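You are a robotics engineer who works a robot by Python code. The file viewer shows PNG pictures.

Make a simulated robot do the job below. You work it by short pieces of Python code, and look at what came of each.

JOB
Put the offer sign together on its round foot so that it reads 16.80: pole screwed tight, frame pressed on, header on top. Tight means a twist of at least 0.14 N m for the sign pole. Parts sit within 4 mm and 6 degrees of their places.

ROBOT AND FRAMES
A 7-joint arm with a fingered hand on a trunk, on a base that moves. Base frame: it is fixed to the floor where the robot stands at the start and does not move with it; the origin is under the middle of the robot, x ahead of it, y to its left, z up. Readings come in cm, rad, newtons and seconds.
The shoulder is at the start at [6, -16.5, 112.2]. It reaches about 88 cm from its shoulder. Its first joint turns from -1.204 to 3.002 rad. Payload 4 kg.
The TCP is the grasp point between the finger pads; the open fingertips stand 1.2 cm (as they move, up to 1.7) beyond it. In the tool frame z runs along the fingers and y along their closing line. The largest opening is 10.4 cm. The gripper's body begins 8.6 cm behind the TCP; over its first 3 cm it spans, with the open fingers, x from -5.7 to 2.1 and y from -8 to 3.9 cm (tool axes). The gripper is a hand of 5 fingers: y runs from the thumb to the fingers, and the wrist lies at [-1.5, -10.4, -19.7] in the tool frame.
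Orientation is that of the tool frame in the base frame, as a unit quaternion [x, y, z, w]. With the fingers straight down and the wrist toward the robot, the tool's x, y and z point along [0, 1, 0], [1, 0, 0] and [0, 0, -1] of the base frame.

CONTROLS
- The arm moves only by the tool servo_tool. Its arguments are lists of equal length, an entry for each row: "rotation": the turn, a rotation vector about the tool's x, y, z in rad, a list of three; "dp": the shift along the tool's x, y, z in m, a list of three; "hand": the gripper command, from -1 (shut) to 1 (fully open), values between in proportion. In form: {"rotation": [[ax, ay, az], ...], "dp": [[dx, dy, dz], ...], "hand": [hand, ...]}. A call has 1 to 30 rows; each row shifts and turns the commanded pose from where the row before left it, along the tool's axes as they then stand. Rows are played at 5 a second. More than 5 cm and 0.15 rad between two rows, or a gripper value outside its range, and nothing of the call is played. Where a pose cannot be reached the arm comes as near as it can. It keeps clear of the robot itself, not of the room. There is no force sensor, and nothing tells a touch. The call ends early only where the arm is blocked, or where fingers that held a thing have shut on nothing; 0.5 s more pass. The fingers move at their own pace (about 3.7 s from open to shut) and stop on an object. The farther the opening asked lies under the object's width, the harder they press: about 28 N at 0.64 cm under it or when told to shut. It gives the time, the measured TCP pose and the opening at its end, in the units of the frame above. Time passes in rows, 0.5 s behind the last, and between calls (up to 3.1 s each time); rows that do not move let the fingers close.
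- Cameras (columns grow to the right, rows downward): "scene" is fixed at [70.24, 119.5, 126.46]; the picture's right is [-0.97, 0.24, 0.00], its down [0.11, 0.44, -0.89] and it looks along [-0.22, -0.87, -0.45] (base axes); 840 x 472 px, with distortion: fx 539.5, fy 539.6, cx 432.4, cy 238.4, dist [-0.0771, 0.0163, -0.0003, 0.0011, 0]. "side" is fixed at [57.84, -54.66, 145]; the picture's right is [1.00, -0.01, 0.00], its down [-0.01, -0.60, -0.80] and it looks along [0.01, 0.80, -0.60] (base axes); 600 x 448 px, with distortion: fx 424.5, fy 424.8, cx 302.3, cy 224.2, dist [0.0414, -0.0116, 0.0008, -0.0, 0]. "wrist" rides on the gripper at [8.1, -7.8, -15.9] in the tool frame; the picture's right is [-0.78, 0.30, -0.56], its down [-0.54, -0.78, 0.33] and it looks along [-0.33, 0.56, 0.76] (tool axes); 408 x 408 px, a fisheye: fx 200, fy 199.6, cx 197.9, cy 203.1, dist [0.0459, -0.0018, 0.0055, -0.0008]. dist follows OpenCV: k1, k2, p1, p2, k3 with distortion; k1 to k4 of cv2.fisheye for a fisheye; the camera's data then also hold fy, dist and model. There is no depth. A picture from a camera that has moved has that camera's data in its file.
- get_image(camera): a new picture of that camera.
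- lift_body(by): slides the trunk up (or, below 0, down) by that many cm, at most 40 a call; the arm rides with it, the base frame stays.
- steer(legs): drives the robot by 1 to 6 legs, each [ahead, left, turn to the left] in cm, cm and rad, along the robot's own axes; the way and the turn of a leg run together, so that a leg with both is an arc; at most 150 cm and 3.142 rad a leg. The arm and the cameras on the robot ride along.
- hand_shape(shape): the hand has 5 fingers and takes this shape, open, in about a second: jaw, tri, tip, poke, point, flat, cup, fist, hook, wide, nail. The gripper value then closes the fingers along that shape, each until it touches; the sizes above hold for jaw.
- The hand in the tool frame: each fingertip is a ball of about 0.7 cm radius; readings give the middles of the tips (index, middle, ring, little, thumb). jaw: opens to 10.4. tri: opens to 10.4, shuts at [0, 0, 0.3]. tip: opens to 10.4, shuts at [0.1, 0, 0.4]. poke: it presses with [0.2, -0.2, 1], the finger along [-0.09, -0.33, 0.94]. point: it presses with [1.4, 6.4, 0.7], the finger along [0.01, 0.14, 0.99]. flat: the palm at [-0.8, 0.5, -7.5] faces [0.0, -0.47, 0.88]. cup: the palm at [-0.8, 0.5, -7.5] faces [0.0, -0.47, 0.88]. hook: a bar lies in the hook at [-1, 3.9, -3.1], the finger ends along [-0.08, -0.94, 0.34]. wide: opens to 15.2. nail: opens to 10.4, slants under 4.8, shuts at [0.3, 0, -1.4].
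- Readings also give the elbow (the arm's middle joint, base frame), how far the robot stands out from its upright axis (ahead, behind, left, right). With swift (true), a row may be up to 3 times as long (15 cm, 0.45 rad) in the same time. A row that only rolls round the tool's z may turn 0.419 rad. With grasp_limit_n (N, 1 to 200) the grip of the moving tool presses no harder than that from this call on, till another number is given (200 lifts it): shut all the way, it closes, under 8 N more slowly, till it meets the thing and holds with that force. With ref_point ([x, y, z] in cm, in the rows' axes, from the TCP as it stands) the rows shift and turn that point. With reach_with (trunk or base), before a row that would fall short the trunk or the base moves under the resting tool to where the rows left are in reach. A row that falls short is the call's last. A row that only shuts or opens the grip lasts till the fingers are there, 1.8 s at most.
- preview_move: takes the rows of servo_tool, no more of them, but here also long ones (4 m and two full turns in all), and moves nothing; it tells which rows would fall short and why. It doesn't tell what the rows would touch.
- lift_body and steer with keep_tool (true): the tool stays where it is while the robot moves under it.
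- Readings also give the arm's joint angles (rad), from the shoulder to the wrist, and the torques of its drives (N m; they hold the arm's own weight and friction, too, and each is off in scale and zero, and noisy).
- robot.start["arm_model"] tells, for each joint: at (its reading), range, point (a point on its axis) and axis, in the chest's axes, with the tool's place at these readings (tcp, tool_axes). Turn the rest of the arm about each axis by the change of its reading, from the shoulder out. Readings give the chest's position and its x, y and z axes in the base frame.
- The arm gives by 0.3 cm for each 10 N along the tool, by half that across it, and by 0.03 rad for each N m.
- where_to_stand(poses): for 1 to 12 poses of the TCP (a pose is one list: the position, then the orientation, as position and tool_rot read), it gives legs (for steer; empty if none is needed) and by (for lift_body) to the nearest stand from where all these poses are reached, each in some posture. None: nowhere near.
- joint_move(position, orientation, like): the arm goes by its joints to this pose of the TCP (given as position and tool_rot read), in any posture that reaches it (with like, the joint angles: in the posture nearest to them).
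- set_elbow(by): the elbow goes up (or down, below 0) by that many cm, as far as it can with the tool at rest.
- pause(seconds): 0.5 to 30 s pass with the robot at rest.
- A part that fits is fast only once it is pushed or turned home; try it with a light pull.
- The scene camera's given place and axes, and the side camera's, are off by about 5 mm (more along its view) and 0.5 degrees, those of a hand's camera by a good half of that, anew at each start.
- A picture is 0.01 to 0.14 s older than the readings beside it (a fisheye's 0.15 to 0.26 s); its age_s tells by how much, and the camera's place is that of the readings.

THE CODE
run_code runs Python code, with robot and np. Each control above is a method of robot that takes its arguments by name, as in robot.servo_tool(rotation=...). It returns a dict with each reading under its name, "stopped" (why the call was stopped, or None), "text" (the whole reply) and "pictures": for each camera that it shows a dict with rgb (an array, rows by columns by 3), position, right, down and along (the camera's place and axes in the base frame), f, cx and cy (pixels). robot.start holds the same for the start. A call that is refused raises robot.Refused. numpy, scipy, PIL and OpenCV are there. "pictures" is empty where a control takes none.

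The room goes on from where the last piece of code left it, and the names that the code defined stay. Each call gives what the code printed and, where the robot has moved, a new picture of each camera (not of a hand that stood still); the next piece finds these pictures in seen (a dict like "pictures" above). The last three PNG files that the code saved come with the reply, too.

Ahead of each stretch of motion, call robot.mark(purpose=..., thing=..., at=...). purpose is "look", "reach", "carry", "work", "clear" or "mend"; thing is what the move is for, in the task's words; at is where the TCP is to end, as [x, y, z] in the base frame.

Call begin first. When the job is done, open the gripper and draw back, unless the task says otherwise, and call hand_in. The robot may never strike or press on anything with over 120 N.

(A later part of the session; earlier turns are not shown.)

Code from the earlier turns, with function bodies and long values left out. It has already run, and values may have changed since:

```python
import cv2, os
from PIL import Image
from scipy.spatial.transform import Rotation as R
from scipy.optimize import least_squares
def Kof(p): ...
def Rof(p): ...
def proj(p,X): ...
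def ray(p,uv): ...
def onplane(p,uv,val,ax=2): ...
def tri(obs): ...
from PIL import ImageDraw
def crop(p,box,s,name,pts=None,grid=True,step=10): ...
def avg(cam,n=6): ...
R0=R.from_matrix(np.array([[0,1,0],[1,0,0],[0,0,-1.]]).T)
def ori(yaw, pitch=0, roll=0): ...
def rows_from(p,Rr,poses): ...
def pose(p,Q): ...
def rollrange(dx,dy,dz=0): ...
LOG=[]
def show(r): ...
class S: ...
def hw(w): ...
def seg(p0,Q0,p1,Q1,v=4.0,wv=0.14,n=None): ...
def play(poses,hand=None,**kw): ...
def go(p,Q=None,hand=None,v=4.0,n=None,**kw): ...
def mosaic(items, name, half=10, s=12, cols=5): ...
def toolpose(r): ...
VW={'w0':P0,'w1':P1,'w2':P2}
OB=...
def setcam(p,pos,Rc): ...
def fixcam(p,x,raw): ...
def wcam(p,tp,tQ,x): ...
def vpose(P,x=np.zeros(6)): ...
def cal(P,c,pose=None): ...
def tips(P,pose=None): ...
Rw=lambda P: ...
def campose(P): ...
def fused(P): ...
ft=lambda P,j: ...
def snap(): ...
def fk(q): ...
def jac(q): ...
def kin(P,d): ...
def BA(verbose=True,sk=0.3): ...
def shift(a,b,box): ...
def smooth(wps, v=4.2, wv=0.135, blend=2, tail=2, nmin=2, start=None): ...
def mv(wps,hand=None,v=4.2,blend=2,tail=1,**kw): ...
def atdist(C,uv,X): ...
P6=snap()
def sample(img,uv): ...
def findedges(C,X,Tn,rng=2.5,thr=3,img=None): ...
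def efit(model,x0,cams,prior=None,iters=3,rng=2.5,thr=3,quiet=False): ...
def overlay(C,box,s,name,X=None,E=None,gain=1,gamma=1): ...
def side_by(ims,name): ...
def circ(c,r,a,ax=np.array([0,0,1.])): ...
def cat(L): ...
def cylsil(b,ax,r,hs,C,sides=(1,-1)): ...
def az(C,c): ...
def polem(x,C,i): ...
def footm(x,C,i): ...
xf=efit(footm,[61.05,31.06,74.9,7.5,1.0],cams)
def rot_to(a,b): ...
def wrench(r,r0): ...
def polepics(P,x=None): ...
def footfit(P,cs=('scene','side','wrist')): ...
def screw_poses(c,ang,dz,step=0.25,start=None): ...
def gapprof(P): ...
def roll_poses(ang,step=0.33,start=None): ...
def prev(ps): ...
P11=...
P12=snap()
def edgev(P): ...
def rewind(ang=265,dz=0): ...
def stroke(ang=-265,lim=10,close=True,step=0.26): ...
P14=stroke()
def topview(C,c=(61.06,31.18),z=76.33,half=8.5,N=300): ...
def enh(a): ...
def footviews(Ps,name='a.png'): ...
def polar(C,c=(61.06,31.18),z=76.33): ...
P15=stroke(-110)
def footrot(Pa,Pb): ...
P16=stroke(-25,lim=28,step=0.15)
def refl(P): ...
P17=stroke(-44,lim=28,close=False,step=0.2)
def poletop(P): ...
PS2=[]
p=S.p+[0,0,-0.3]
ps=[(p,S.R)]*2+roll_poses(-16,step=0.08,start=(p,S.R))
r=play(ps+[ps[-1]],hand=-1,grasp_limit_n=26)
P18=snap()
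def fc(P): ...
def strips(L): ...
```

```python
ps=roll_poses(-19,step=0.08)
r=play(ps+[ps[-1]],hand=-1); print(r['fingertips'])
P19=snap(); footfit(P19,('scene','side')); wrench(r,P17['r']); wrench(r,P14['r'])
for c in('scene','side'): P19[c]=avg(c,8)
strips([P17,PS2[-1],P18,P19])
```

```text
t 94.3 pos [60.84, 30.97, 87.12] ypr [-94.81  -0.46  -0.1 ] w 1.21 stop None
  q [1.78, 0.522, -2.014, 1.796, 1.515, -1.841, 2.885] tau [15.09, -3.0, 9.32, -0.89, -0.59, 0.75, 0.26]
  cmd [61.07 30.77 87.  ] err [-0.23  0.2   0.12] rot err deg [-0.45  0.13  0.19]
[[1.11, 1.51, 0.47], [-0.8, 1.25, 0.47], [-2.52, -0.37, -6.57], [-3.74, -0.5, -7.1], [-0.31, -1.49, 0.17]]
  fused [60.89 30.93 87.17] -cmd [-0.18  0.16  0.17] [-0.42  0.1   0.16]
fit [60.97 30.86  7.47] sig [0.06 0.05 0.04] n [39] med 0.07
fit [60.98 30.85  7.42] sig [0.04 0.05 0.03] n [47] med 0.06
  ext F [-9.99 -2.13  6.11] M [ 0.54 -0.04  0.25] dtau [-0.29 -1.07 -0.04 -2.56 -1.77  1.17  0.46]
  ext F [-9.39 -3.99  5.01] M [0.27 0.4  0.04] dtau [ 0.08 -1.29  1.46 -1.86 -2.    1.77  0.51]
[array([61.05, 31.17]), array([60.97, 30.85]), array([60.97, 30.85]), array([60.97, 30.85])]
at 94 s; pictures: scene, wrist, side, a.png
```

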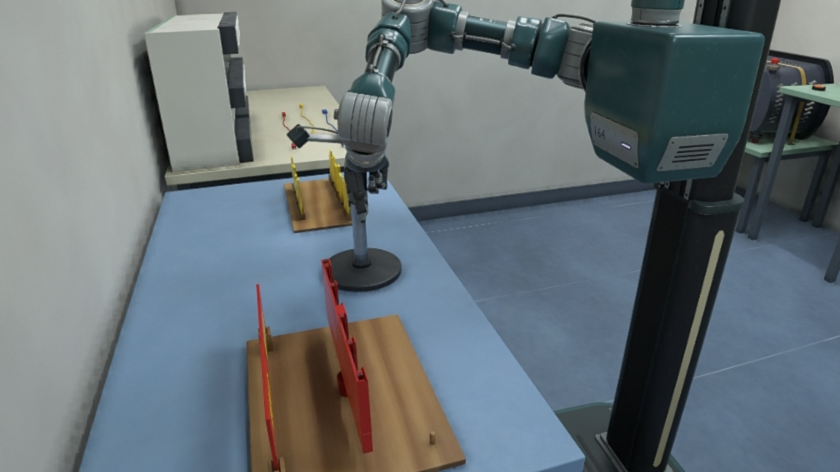

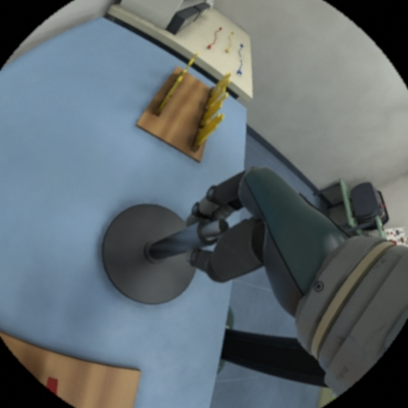

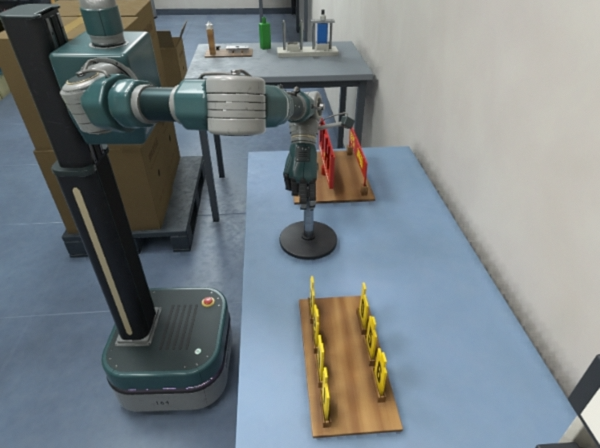

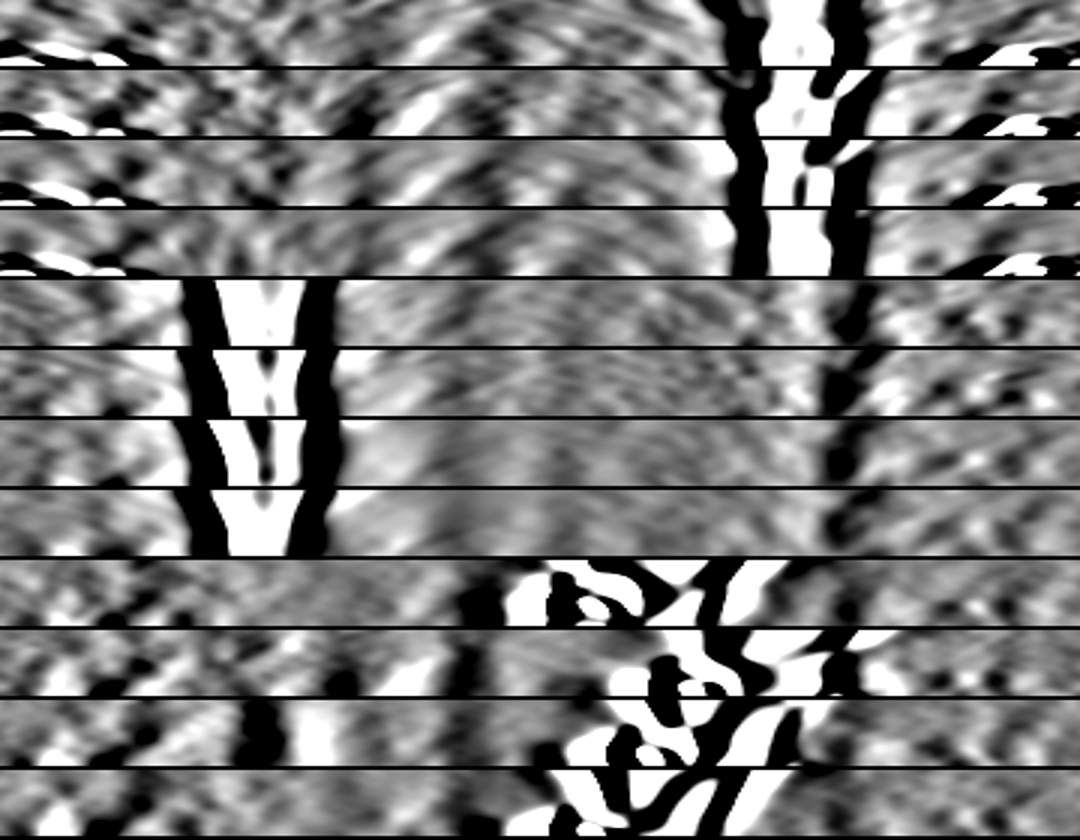

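```python
rg=S.r
robot.mark(purpose='clear',thing='sign pole',at=[61,31,94])
r=play([(S.p,S.R)],hand=hw(4.6))
def twist(rg,rf):
    p,Q,ax,pt=fk(rg['joint angles']); dt=np.array(rg['joint torques'])-np.array(rf['joint torques'])
    M=np.linalg.solve(ax[4:],dt[4:]); u=p+Q.apply([0,0,0.35])-pt[5]; u/=np.linalg.norm(u); return round(float(M@u/abs(u[2])),3)
print('now',twist(rg,r))
for i,l in enumerate(LOG[:-1]):
    if l['grip_width']<2 and LOG[i+1]['grip_width']>3: print(l['t'],twist(l,LOG[i+1]))
P20=snap(); print(poletop(P19),poletop(P20),edgev(P18),edgev(P19),edgev(P20)); footfit(P20,('scene','side'))
for P in (PS2[-1],P18,P19,P20): print(np.round(gapprof(P),2))
```

```text
t 96.0 pos [60.98, 31.14, 87.02] ypr [-95.39  -0.34   0.02] w 4.61 stop None
  q [1.778, 0.52, -2.012, 1.792, 1.517, -1.838, 2.892] tau [16.07, -0.33, 7.92, -0.39, -0.11, -0.59, -0.06]
  cmd [61.07 30.77 87.  ] err [-0.09  0.37  0.02] rot err deg [-0.34  0.01 -0.39]
now 0.309
26.2 -0.008
39.2 0.043
50.4 0.142
61.6 0.108
77.4 0.129
94.3 0.309
  fused [60.98 31.08 87.06] -cmd [-0.09  0.31  0.06] [-0.3   0.03 -0.35]
(array([61.18, 30.86, 75.3 ]), array([13.93])) (array([61.14, 30.84, 75.36]), array([13.99])) 265.25 265.0423180592992 264.7806451612903
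fit [60.97 30.86  7.46] sig [0.06 0.05 0.04] n [39] med 0.07
fit [60.98 30.85  7.42] sig [0.04 0.05 0.03] n [46] med 0.06
[1.82 1.54 1.44 1.38 1.29 1.19 1.07 0.95 0.91 0.98 0.89 0.74 0.46 0.35
 0.6  0.87 0.89]
[1.65 1.35 1.24 1.15 1.06 0.95 0.86 0.77 0.76 0.83 0.8  0.72 0.5  0.42
 0.63 0.86 0.88]
[1.6  1.38 1.31 1.26 1.18 1.09 0.99 0.89 0.85 0.9  0.82 0.66 0.4  0.31
 0.56 0.83 0.85]
[1.6  1.39 1.32 1.26 1.18 1.1  1.   0.89 0.84 0.9  0.8  0.63 0.43 0.36
 0.59 0.83 0.85]
at 96 s; pictures: scene, wrist, side
```

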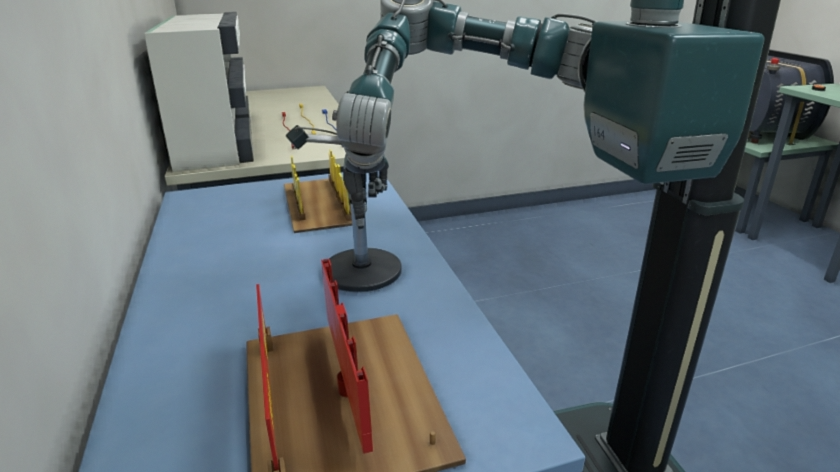

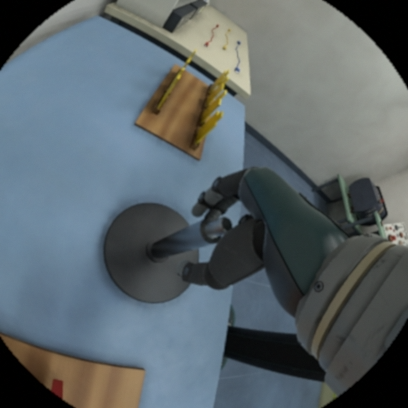

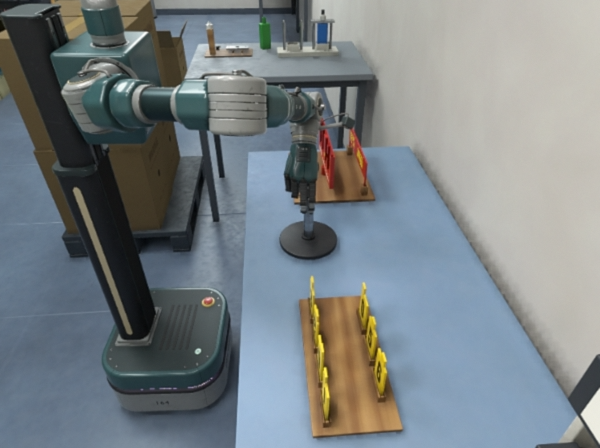

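```python
free=[l for l in LOG if l['grip_width']>3]
def pred(l,x):
    p,Q,ax,pt=fk(l['joint angles']); return (ax[4:]@Q.apply([x[0],x[1],0]))*[1,x[5],1]+x[2:5]
s=least_squares(lambda x:np.concatenate([pred(l,x)-l['joint torques'][4:] for l in free]),[0,0,0,0,0,1]); print(s.x,s.fun.reshape(-1,3).std(0)); GX=s.x
def wristM(l):
    p,Q,ax,pt=fk(l['joint angles']); M=np.linalg.solve(ax[4:],np.array(l['joint torques'][4:])-pred(l,GX))
    u=p+Q.apply([0,0,0.35])-pt[5]; u/=np.linalg.norm(u); return M,M@u/abs(u[2]),Q
for l in LOG:
    if l['t']>19:
        M,tw,Q=wristM(l); print(l['t'],'grip' if l['grip_width']<3 else 'open',round((R.from_quat(l['tool_rot'])*R0.inv()).as_euler('ZYX',degrees=True)[0]),'twist %.2f'%tw,'Mtool',Q.inv().apply(M),'thumb',l['fingertips'][4][0])
```

```text
[-0.87 -0.02  0.03 -0.03 -0.03  0.6 ] [0.05 0.04 0.04]
19.8 grip 90 twist 0.00 Mtool [-0.53  0.54 -0.23] thumb -0.01
26.2 grip -110 twist 0.02 Mtool [-0.37 -1.42  0.79] thumb 0.1
28.4 open -110 twist 0.03 Mtool [ 0.   -0.    0.04] thumb -0.08
32.8 open 170 twist -0.04 Mtool [-0.1  -0.03 -0.02] thumb -0.08
34.7 grip 170 twist 0.00 Mtool [ 0.08 -0.07  0.04] thumb 0.07
39.2 grip -95 twist 0.04 Mtool [-0.04 -0.8   0.46] thumb 0.22
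40.9 open -95 twist -0.00 Mtool [ 0.01 -0.01  0.  ] thumb 0.06
44.6 open 170 twist -0.06 Mtool [ 0.05 -0.05 -0.04] thumb 0.06
50.4 grip -95 twist 0.13 Mtool [ 0.52 -1.2   0.71] thumb 0.15
51.9 open -95 twist -0.02 Mtool [-0.   -0.01 -0.01] thumb 0.03
55.8 open 170 twist 0.04 Mtool [0.09 0.02 0.03] thumb 0.03
61.6 grip -95 twist 0.07 Mtool [-0.08 -1.42  0.81] thumb 0.1
63.3 open -95 twist -0.04 Mtool [-0.02  0.01 -0.04] thumb 0.12
66.9 open 170 twist 0.10 Mtool [0.07 0.05 0.07] thumb 0.12
70.8 grip 60 twist 0.02 Mtool [ 0.47  0.54 -0.3 ] thumb -0.02
72.3 grip 35 twist 0.02 Mtool [ 0.65  0.03 -0.04] thumb 0.0
74.0 grip -8 twist 0.07 Mtool [ 0.59 -0.24  0.15] thumb 0.12
75.7 grip -51 twist 0.12 Mtool [ 0.51 -1.24  0.73] thumb 0.07
77.4 grip -96 twist 0.11 Mtool [ 0.5  -1.15  0.67] thumb 0.06
79.1 open -95 twist -0.01 Mtool [-0.   -0.02 -0.  ] thumb 0.07
82.2 open 130 twist 0.04 Mtool [0.01 0.03 0.02] thumb 0.07
85.6 grip 60 twist 0.05 Mtool [ 0.42 -0.06  0.05] thumb -0.11
87.1 grip 20 twist 0.03 Mtool [ 0.69 -0.23  0.09] thumb 0.25
88.7 grip -20 twist 0.08 Mtool [ 0.88 -0.78  0.42] thumb 0.0
90.6 grip -60 twist 0.29 Mtool [ 1.48 -1.17  0.79] thumb -0.55
92.7 grip -76 twist 0.31 Mtool [ 0.61 -0.45  0.49] thumb -0.24
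94.3 grip -95 twist 0.30 Mtool [ 1.16  0.73 -0.17] thumb -0.31
96.0 open -95 twist -0.01 Mtool [-0.03 -0.05  0.02] thumb 0.0
at 96 s; pictures: none, as the robot has not moved
```

```python
cand=[]
for nm,P in (('w11',P11),('w16',P16),('w20',P20),('w15',P15)):
    C=cal(P,'wrist')
    for k in ('rA','rB','rC','rD','bE','bF','bG','h0','h1','dot','tc1','tc2','tc3','t0','t3'):
        uv=proj(C,S.X[k])[0]
        if 5<uv[0]<402 and 5<uv[1]<402 and np.hypot(uv[0]-198,uv[1]-203)<228: cand.append((nm+' '+k,C,np.round(uv,1)))
print(len(cand)); mosaic(cand,'a.png',half=7,s=10,cols=8)
```

```text
38
at 96 s; pictures: a.png
```

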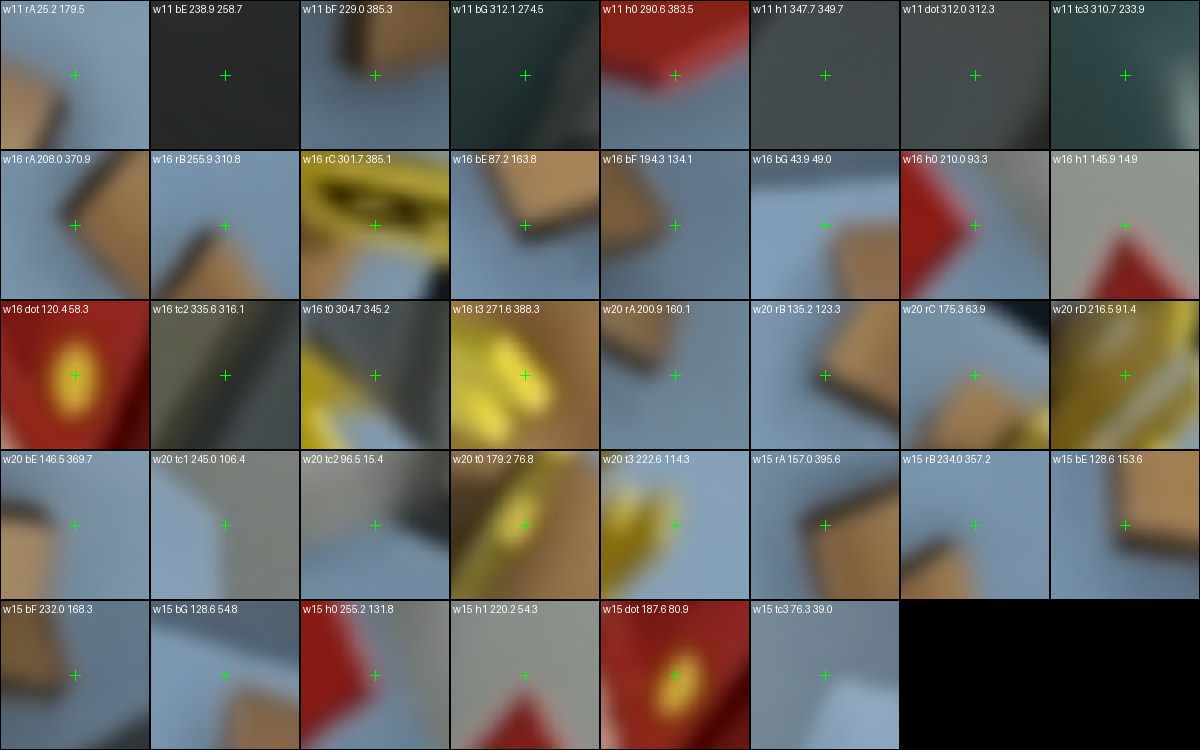

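```python
off={'w11':{'rA':(-1.6,1.4),'bF':(-1,-.1),'h0':(-.7,1.5)},
'w16':{'rA':(-.8,-.3),'rB':(-.4,.8),'bE':(-.2,.4),'bF':(-.7,-.5),'bG':(.3,0),'h0':(.1,.3),'h1':(.2,.3),'dot':(-.1,.4),'t3':(-.4,0)},
'w20':{'rA':(-1,-1.3),'rB':(-.5,-.8),'rC':(-.7,-.5),'bE':(-1.7,0),'tc1':(-.5,-1.2),'t0':(-.7,-.4)},
'w15':{'rA':(-1.3,.5),'rB':(-1.4,2.2),'bE':(-.3,.8),'bF':(-.6,1.3),'bG':(.7,1),'h0':(.3,1.4),'h1':(.2,1.3),'dot':(.5,.9),'tc3':(.8,.3)}}
for lab,C,uv in cand:
    v,k=lab.split()
    if k in off[v]: OB[k][v]=tuple(uv+off[v][k])
VW.update({'w11':P11,'w16':P16,'w20':P20,'w15':P15})
for P in (P15,P16): P['sig']=1.2
OFF=np.array([-0.08,0.33,0.02])
for P in (P11,P20,P6): P['pose']=(P['cmd'][0]+OFF,P['cmd'][1]); P['sig']=0.6
P6['sig']=1
BA(verbose=True,sk=0.05)
def rect(C,o,eu,ev,ur,vr,s=30,name=None,gamma=0.8,grid=1):
    us=np.arange(ur[0],ur[1],1/s); vs=np.arange(vr[1],vr[0],-1/s); U,V=np.meshgrid(us,vs)
    pts=np.array(o)+U.reshape(-1,1)*np.array(eu)+V.reshape(-1,1)*np.array(ev)
    uv=proj(C,pts).reshape(*U.shape,2).astype(np.float32)
    a=cv2.remap(C['rgb'].astype(np.float32),uv[...,0],uv[...,1],cv2.INTER_CUBIC)
    im=Image.fromarray((255*(np.clip(a,0,255)/255)**gamma).astype(np.uint8)); d=ImageDraw.Draw(im)
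    for u in np.arange(np.ceil(ur[0]),ur[1],grid):
        x=(u-ur[0])*s; d.text((x-4,0),'%g'%u,fill='white')
        for v in np.arange(np.ceil(vr[0]),vr[1],grid): y=(vr[1]-v)*s; d.rectangle([x-.5,y-.5,x+.5,y+.5],fill=(0,255,255))
    for v in np.arange(np.ceil(vr[0]),vr[1],grid): d.text((0,(vr[1]-v)*s-5),'%g'%v,fill='white')
    if name: im.save(name)
    return im
def stack(ims,name):
    o=Image.new('RGB',(max(i.width for i in ims),sum(i.height for i in ims))); y=0
    for i in ims: o.paste(i,(0,y)); y+=i.height
    o.save(name)
fo=(S.X['f0']+S.X['f1'])/2; eu=S.X['f0']-S.X['f1']; print(np.linalg.norm(eu),np.degrees(np.arctan2(eu[0],-eu[1]))); eu[2]=0; eu/=np.linalg.norm(eu); ez=np.array([0,0,1.]); en=np.cross(ez,eu); print(fo,en)
stack([rect(S.C[v],fo-0.6*en,eu,ez,(-15,15),(-14,2),s=36) for v in('w4','w2')],'a.png')
stack([rect(S.C[v],fo-0.6*en,eu,ez,(-15,15),(-14,2),s=36) for v in('w3','w16')],'b.png')
```

```text
cost 45.70888745219797 n 199
[[ 0.3   0.   -0.23  0.12  0.19 -0.17]
 [ 0.17  0.03 -0.15 -0.01  0.35 -0.05]
 [-0.05  0.14 -0.4   0.18 -0.42  0.09]] [ 0.    0.   -0.01 -0.    0.   -0.    0.  ]
[[-0.02  0.01  0.1  -0.03  0.11  0.14]
 [-0.04  0.24  0.02  0.1  -0.08  0.2 ]
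 [ 0.04 -0.6   0.06 -0.3   0.17 -0.49]
 [-0.04  0.12  0.05 -0.1   0.42  0.34]
 [ 0.02 -0.01  0.01 -0.    0.05  0.08]
 [ 0.11 -0.07 -0.02 -0.13 -0.07 -0.06]
 [-0.03  0.   -0.   -0.02 -0.   -0.01]
 [ 0.03 -0.02  0.01 -0.02  0.02  0.13]
 [-0.03 -0.01 -0.01 -0.06 -0.   -0.22]
 [ 0.07  0.04  0.03  0.05 -0.11  0.43]]
sig [0.06 0.06 0.07 0.11 0.12 0.12 0.05 0.05 0.05 0.05 0.05 0.05 0.05]
w0 [ 48.56 -19.1  101.29] true-read [-0.03  0.01  0.1 ] [-0.04  0.13  0.14]
w1 [ 60.56  27.22 101.1 ] true-read [-0.04  0.23  0.01] [ 0.1  -0.07  0.2 ]
w2 [56.85 55.77 99.07] true-read [ 0.04 -0.6   0.05] [-0.31  0.18 -0.49]
w3 [58.66 75.6  92.97] true-read [-0.04  0.11  0.04] [-0.12  0.43  0.34]
w4 [58.56 74.74 85.9 ] true-read [ 0.02 -0.02 -0.  ] [-0.01  0.06  0.08]
w6 [61.03 31.06 90.19] true-read [ 0.11 -0.07 -0.03] [-0.14 -0.05 -0.06]
w11 [60.95 31.1  87.31] true-read [-0.04 -0.   -0.01] [-0.03  0.01 -0.02]
w16 [61.13 31.21 87.31] true-read [ 0.02 -0.02  0.01] [-0.02  0.04  0.13]
w20 [60.96 31.08 87.  ] true-read [-0.03 -0.02 -0.02] [-0.07  0.01 -0.22]
w15 [61.11 31.25 87.31] true-read [0.07 0.04 0.02] [ 0.04 -0.1   0.43]
rA [58.48  9.93 75.67] {'w20': [0.0, 0.7]}
rB [73.28 10.95 75.67] {}
rC [ 75.36 -18.82  75.67] {}
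rD [ 60.48 -19.84  75.68] {}
bE [57.44 47.49 75.88] {}
bF [81.22 49.27 75.86] {}
bG [55.34 78.38 75.86] {}
stud [61.15 31.11 78.75] {}
pole [58.55 75.07 90.12] {}
h0 [78.07 50.98 86.76] {}
h1 [76.18 77.86 86.75] {}
f0 [68.17 50.51 89.18] {}
f1 [66.42 77.16 89.2 ] {}
t0 [71.3   4.66 85.21] {}
t3 [61.15  6.49 85.21] {}
t8 [61.78 -2.14 85.21] {}
t1 [ 62.58 -14.61  85.2 ] {}
t6 [ 72.38 -11.82  85.2 ] {}
tc1 [ 48.4  -26.76  74.9 ] {}
tc2 [106.1  -22.62  74.9 ] {}
tc3 [41.22 80.94 74.9 ] {}
tc4 [98.94 84.91 74.91] {}
dot [66.72 63.62 83.02] {}
w2 w [-0.12 -0.76]; w1 sc [ 0.18 -0.4 ]; w1 sc [-0.01 -0.22]; w1 sd [ 0.38 -0.36]; w1 w [0.68 0.42]; w1 w [-0.55  0.01]; w3 w [-0.96 -0.47]; w3 w [-0.45  0.77]; w4 sc [ 0.61 -0.51]; w4 sc [-0.43 -0.9 ]; 26.70458632874532 3.75270676390241
[67.29 63.83 89.19] [ 1.    0.07 -0.  ]
at 96 s; pictures: a.png, b.png
```

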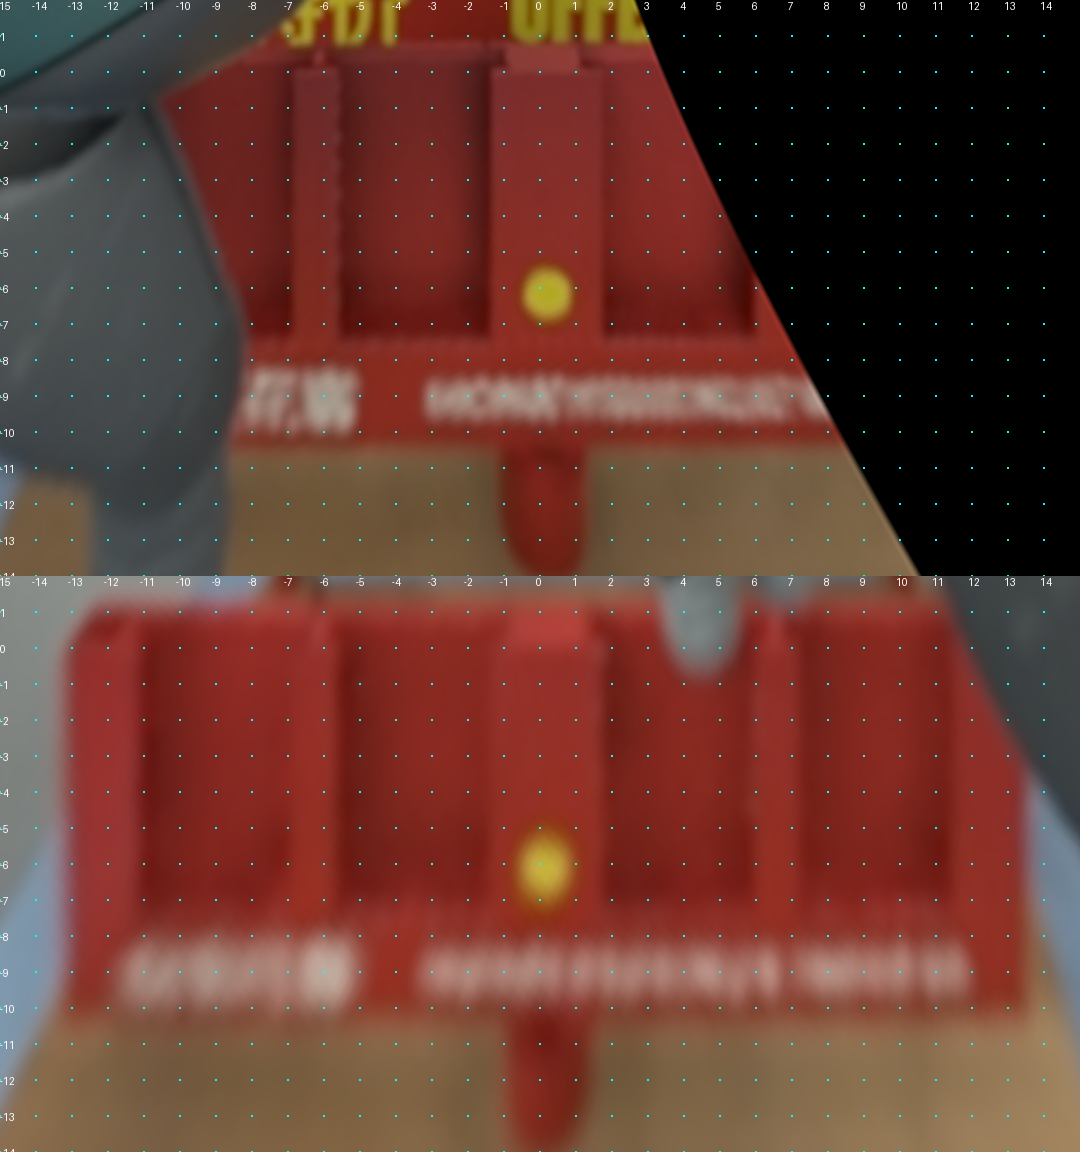

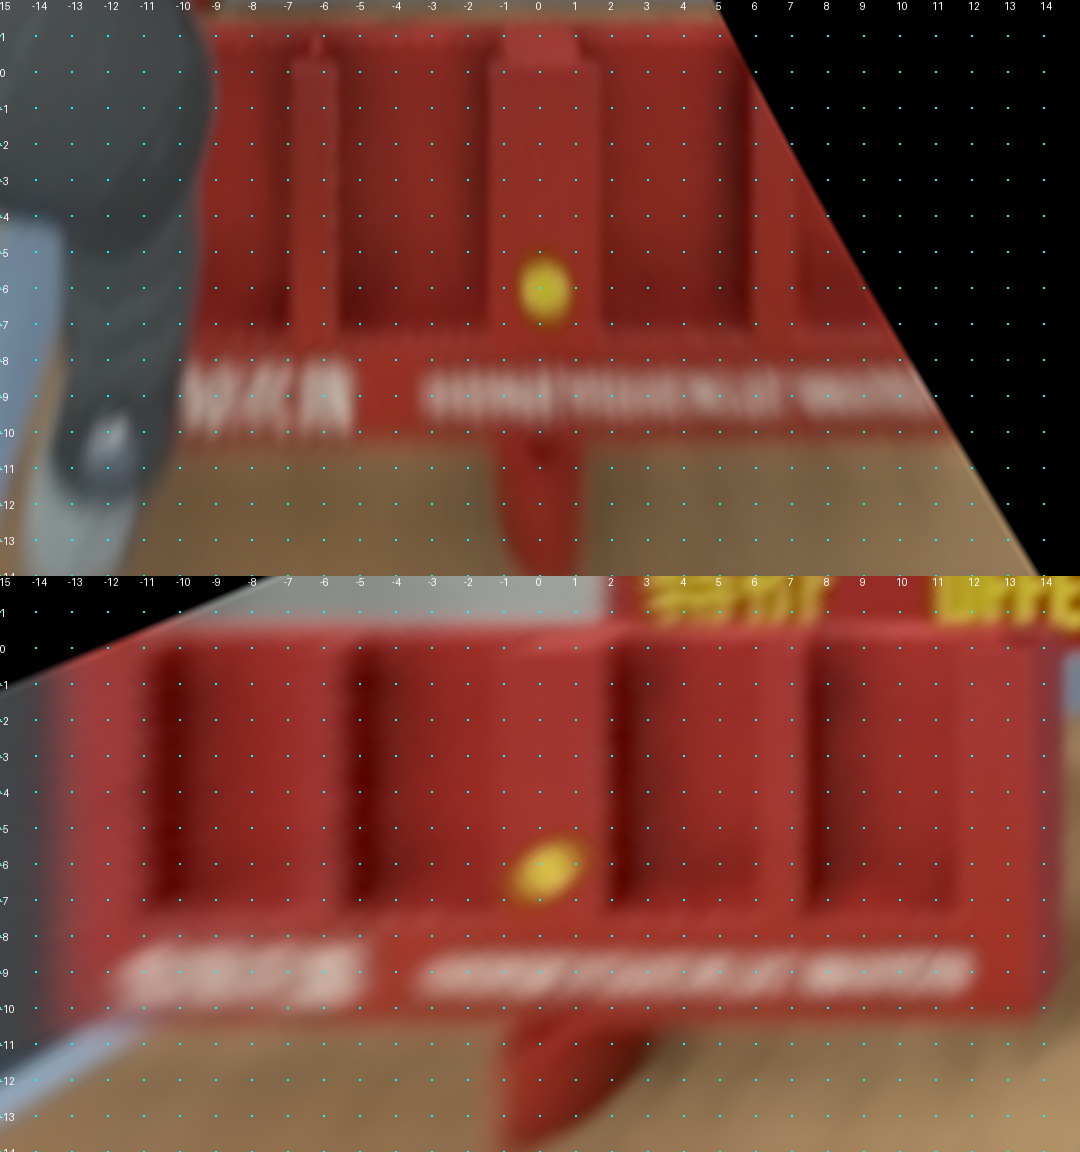

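```python
robot.mark(purpose='reach',thing='frame',at=[67.3,63.63,86.6])
OFFB=np.array([0.05,0.26,-0.1]); g=np.array([67.30,63.63,86.6])-OFFB; Qg=ori(3.9)
ps=smooth([(S.p+[0,0,7.3],ori(-85),2.6),(g+[0,0,8.5],ori(-2)),(g+[0,0,4.5],Qg,2.2),(g,Qg,1.6)],tail=2)
hs=[hw(4.6)]*6+[hw(3.4)]*(len(ps)-6)
r=play(ps,hs); print(r['fingertips'])
P21=snap()
def fpose(x): return np.array(x[:3]),R.from_euler('ZYX',x[3:6],degrees=True)
def line(a,b,n):
    a=np.array(a,float);b=np.array(b,float); t=(b-a)/np.linalg.norm(b-a); return np.linspace(a,b,n),np.tile(t,(n,1))
def place(x,L):
    p,Q=fpose(x); X,Tn=cat(L); return p+Q.apply(X),Q.apply(Tn)
FW=13.33;FT=0.6
def frame_lines():
    L=[]
    for s in(1,-1):
        for y in(1.55,5.75,7.05,11.25): L.append(line([-FT,s*y,-.5],[-FT,s*y,-7],8))
        for xx in(-FT,FT): L.append(line([xx,s*FW,0],[xx,s*FW,-10.3],12))
    for xx in(-FT,FT): L+=[line([xx,-FW,0],[xx,FW,0],28),line([xx,-FW,-10.3],[xx,FW,-10.3],28)]
    L.append(circ(np.array([0,0,-13.3]),1.1,np.linspace(0,6.28,16)))
    return L
xF=np.array([67.30,63.63,89.19,3.9,0,0])
X=place(xF,frame_lines())[0]
overlay(cal(P21,'wrist'),(30,110,270,330),5,'a.png',X)
overlay(cal(P21,'scene'),(290,240,400,460),5,'b.png',X)
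```

```text
t 101.3 pos [67.29, 63.73, 86.7] ypr [ 3.65  0.09 -0.24] w 3.36 stop None
  q [1.778, -0.026, -1.997, 1.52, 1.112, -1.145, 1.688] tau [16.97, 1.89, 8.67, -1.36, -0.68, -0.12, -0.06]
  cmd [67.25 63.37 86.7 ] err [0.04 0.36 0.  ] rot err deg [-0.25  0.07 -0.25]
[[0.92, 2.37, 0.43], [-0.88, 2.41, 0.43], [-2.48, -0.69, -5.58], [-3.63, -0.85, -6.09], [-0.06, -2.51, 0.29]]
  fused [67.19 63.7  86.71] -cmd [-0.06  0.33  0.01] [-0.26  0.14 -0.21]
at 101 s; pictures: scene, wrist, side, a.png, b.png
```

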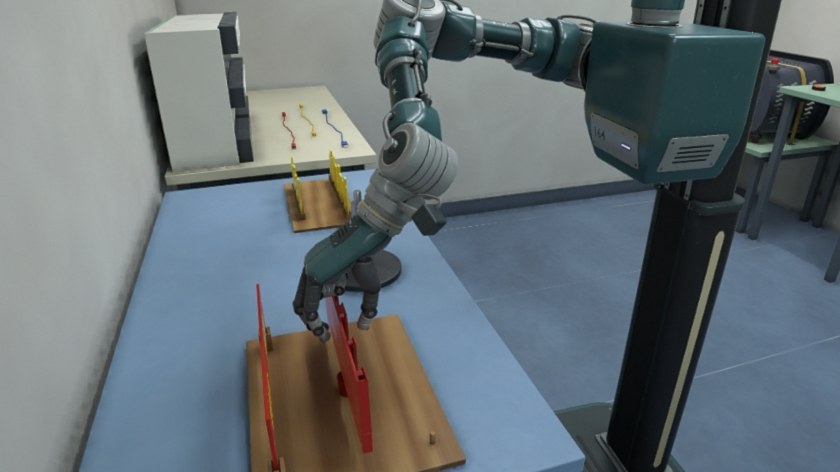

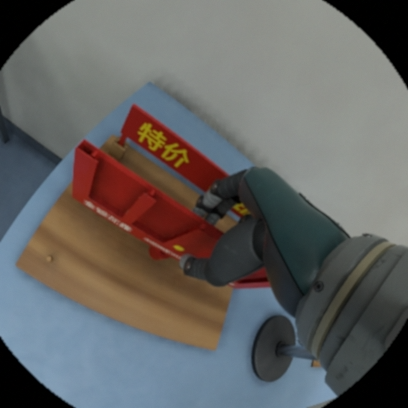

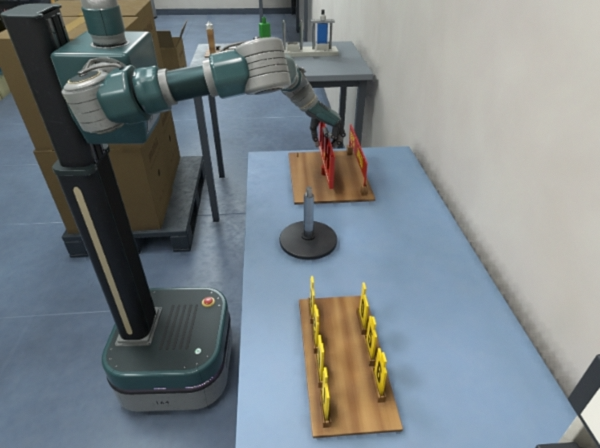

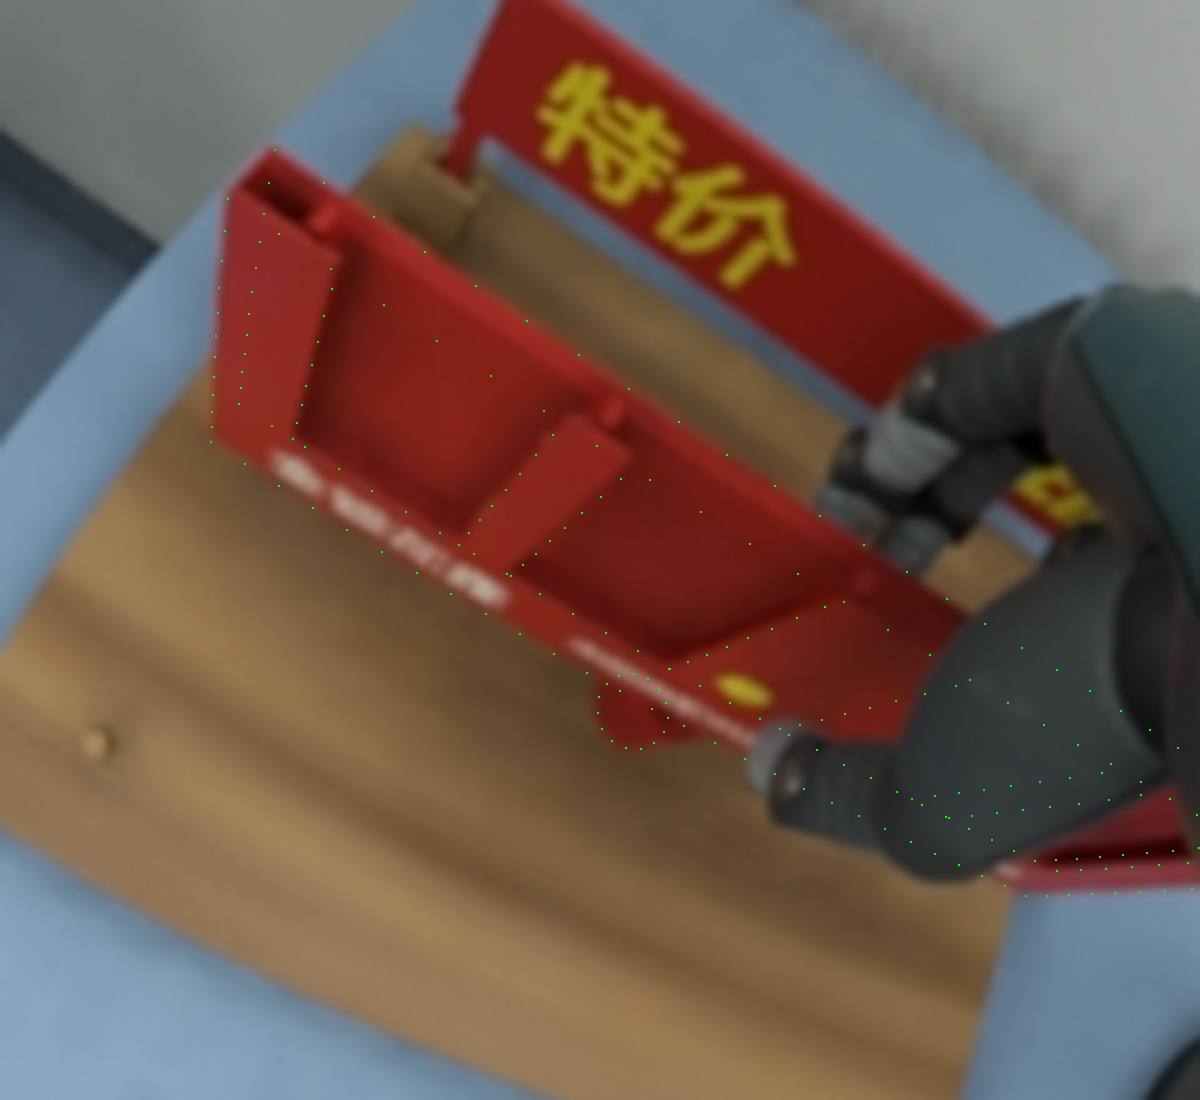

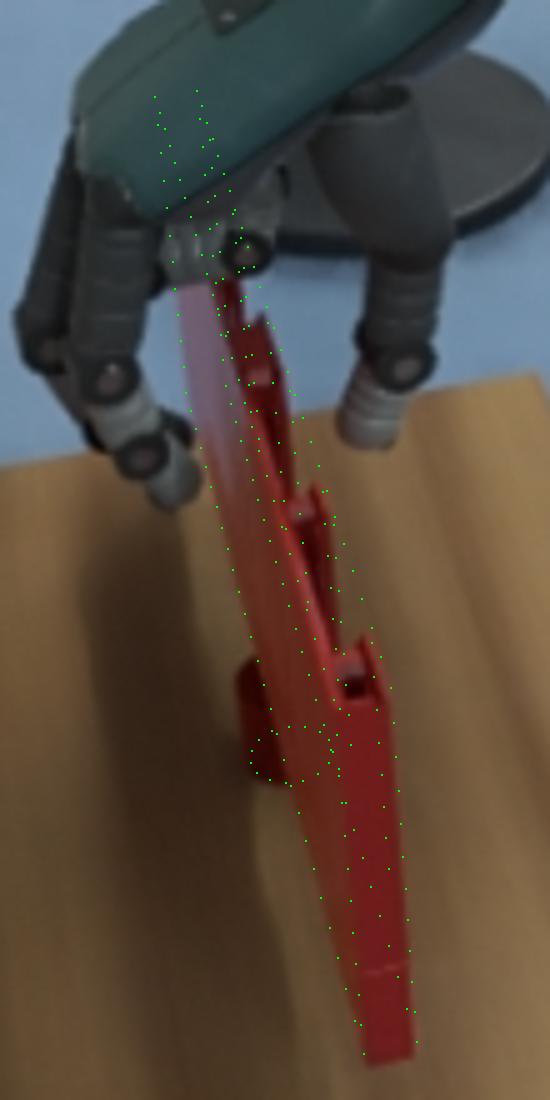

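```python
C=cal(P21,'wrist'); p,Q=fpose(xF); ex,ey=Q.apply([1,0,0]),Q.apply([0,1,0])
stack([rect(C,p,-ey,ex,(-14.5,1),(-1.6,1.6),s=75,gamma=0.6,grid=0.5),rect(S.C['sc'],p,-ey,ex,(-14.5,1),(-1.6,1.6),s=75,gamma=0.6,grid=0.5)],'a.png')
ho=(S.X['h0']+S.X['h1'])/2; print(ho,np.linalg.norm(S.X['h0']-S.X['h1']))
stack([rect(c,ho-0.2*ex,-ey,ez,(-15,15),(-12,1.5),s=38) for c in (C,S.C['w16'])],'b.png')
p1=S.p+[0.17,-0.03,0]
r=play([(p1,S.R)]*2+[(p1,S.R)]*3,[hw(2.2)]*2+[-1]*3,grasp_limit_n=24); print(r['fingertips'])
P22=snap()
overlay(cal(P22,'wrist'),(60,120,280,310),4,'c.png',X)
```

```text
[77.12 64.42 86.75] 26.950772197914436
t 103.6 pos [67.5, 63.56, 86.65] ypr [ 3.65  0.09 -0.24] w 0.52 stop None
  q [1.777, -0.024, -1.998, 1.518, 1.11, -1.145, 1.686] tau [18.09, 1.66, 9.34, -1.25, -0.79, -0.05, -0.07]
  cmd [67.42 63.34 86.7 ] err [ 0.08  0.22 -0.05] rot err deg [-0.25  0.07 -0.25]
[[0.85, 0.79, 0.41], [-0.47, 0.86, 0.34], [-2.48, -0.55, -6.3], [-3.6, -0.66, -6.76], [0.09, -1.24, 0.15]]
  fused [67.45 63.58 86.67] -cmd [ 0.03  0.24 -0.03] [-0.24  0.09 -0.18]
at 104 s; pictures: scene, wrist, side, a.png, b.png, c.png
```

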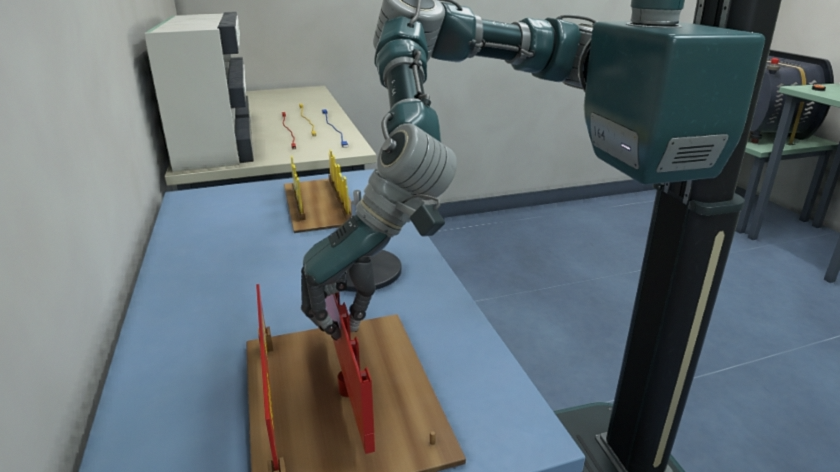

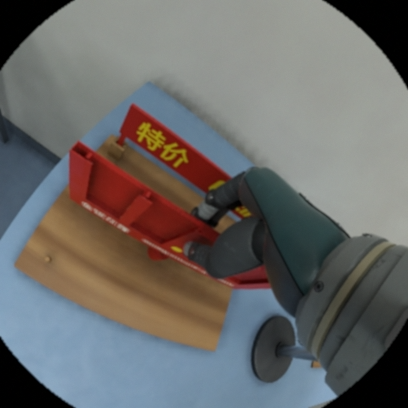

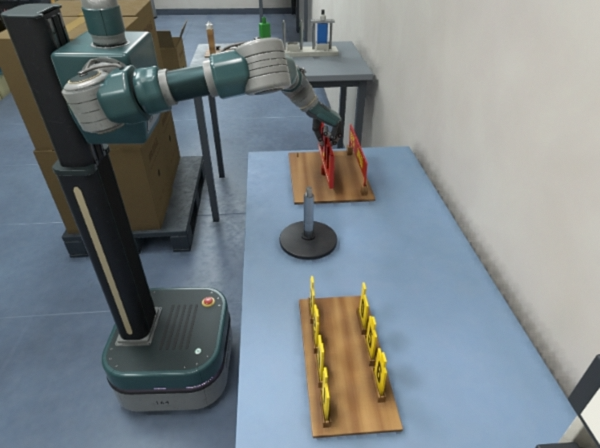

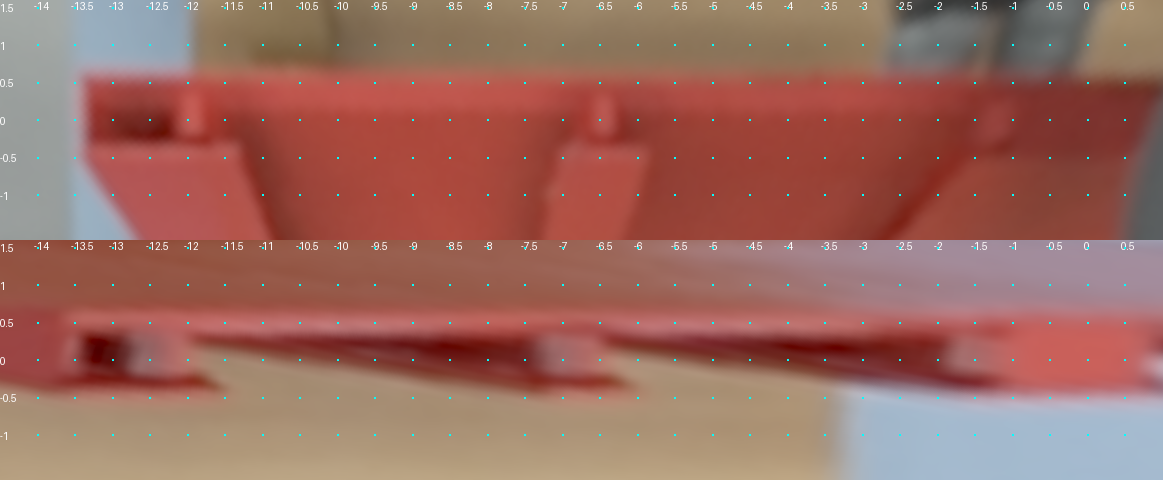

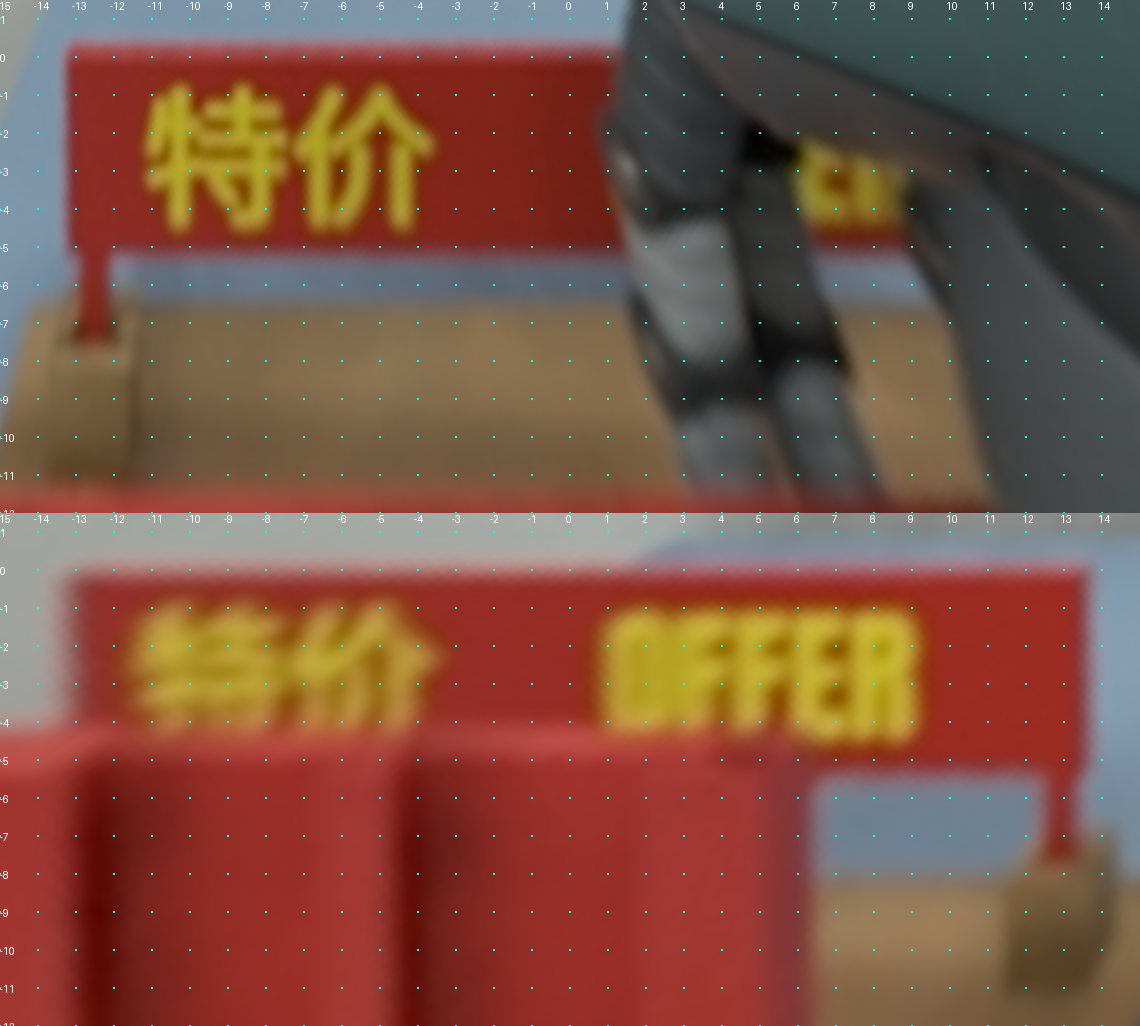

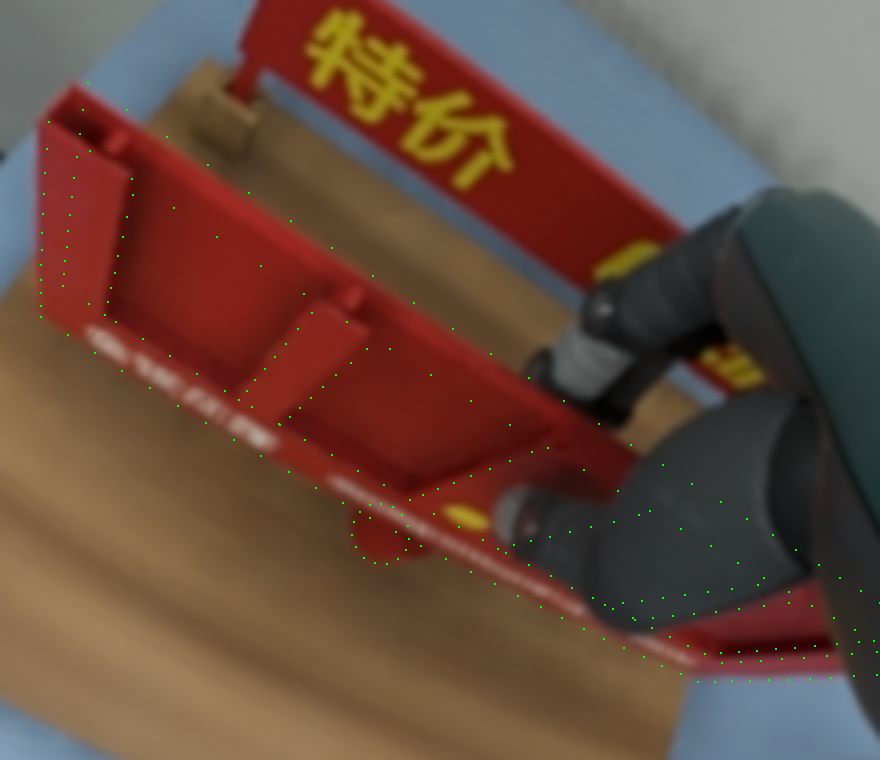

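```python
xf=efit(footm,[61.05,30.8,75.2,7.44,0.96],[cal(P22,'side'),cal(P20,'scene'),S.C['w20']])
def spig(x,C,i):
    b=np.array([x[0],x[1],x[2]]); a=az(C,b)
    return cat([cylsil(b,ez,1.2,np.linspace(-11,-1,20),C),cylsil(b,ez,0.7,np.linspace(1,1.7,3),C),circ(b+[0,0,2],.7,a+np.pi+np.linspace(-.5,.5,4))])
robot.mark(purpose='carry',thing='frame',at=[float(xf[0]),float(xf[1]),100.0])
p=S.p.copy(); t=np.array([xf[0]+0.15,xf[1],103.0])-OFF
r=mv([(p+[0,0,3],None,1.2),(p+[-0.5,-2,9],None,3),(p+[-2.5,-13,17.5],None,3.6),(t+[0,0,1.4],None,3.6),(t,None,1)],tail=3)
print(r['fingertips'],r['elbow'])
P23=snap()
crop(cal(P23,'wrist'),(50,120,290,330),4.5,'a.png')
crop(cal(P23,'scene'),(315,70,405,230),6.5,'b.png')
crop(cal(P23,'side'),(280,110,340,230),8,'c.png')
```

```text
fit [61.05 30.82 75.2   7.43  1.01] sig [0.02 0.02 0.04 0.03 0.07] n [47, 38, 40] med 0.1
t 109.0 pos [61.16, 30.75, 102.89] ypr [ 3.89  0.01 -0.16] w 0.51 stop None
  q [2.178, 1.03, -1.927, 2.178, 1.335, -1.236, 1.136] tau [11.54, -5.79, 9.6, -1.34, -0.83, 0.21, -0.04]
  cmd [ 61.28  30.49 102.98] err [-0.12  0.26 -0.09] rot err deg [-0.16 -0.01 -0.01]
[[0.86, 0.85, 0.42], [-0.73, 0.8, 0.39], [-2.59, -0.37, -6.49], [-3.7, -0.51, -7.16], [0.09, -1.24, 0.15]] [34.3, 1.48, 123.12]
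  fused [ 61.18  30.84 102.93] -cmd [-0.1   0.35 -0.05] [-0.18  0.   -0.08]
at 109 s; pictures: scene, wrist, side, a.png, b.png, c.png
```

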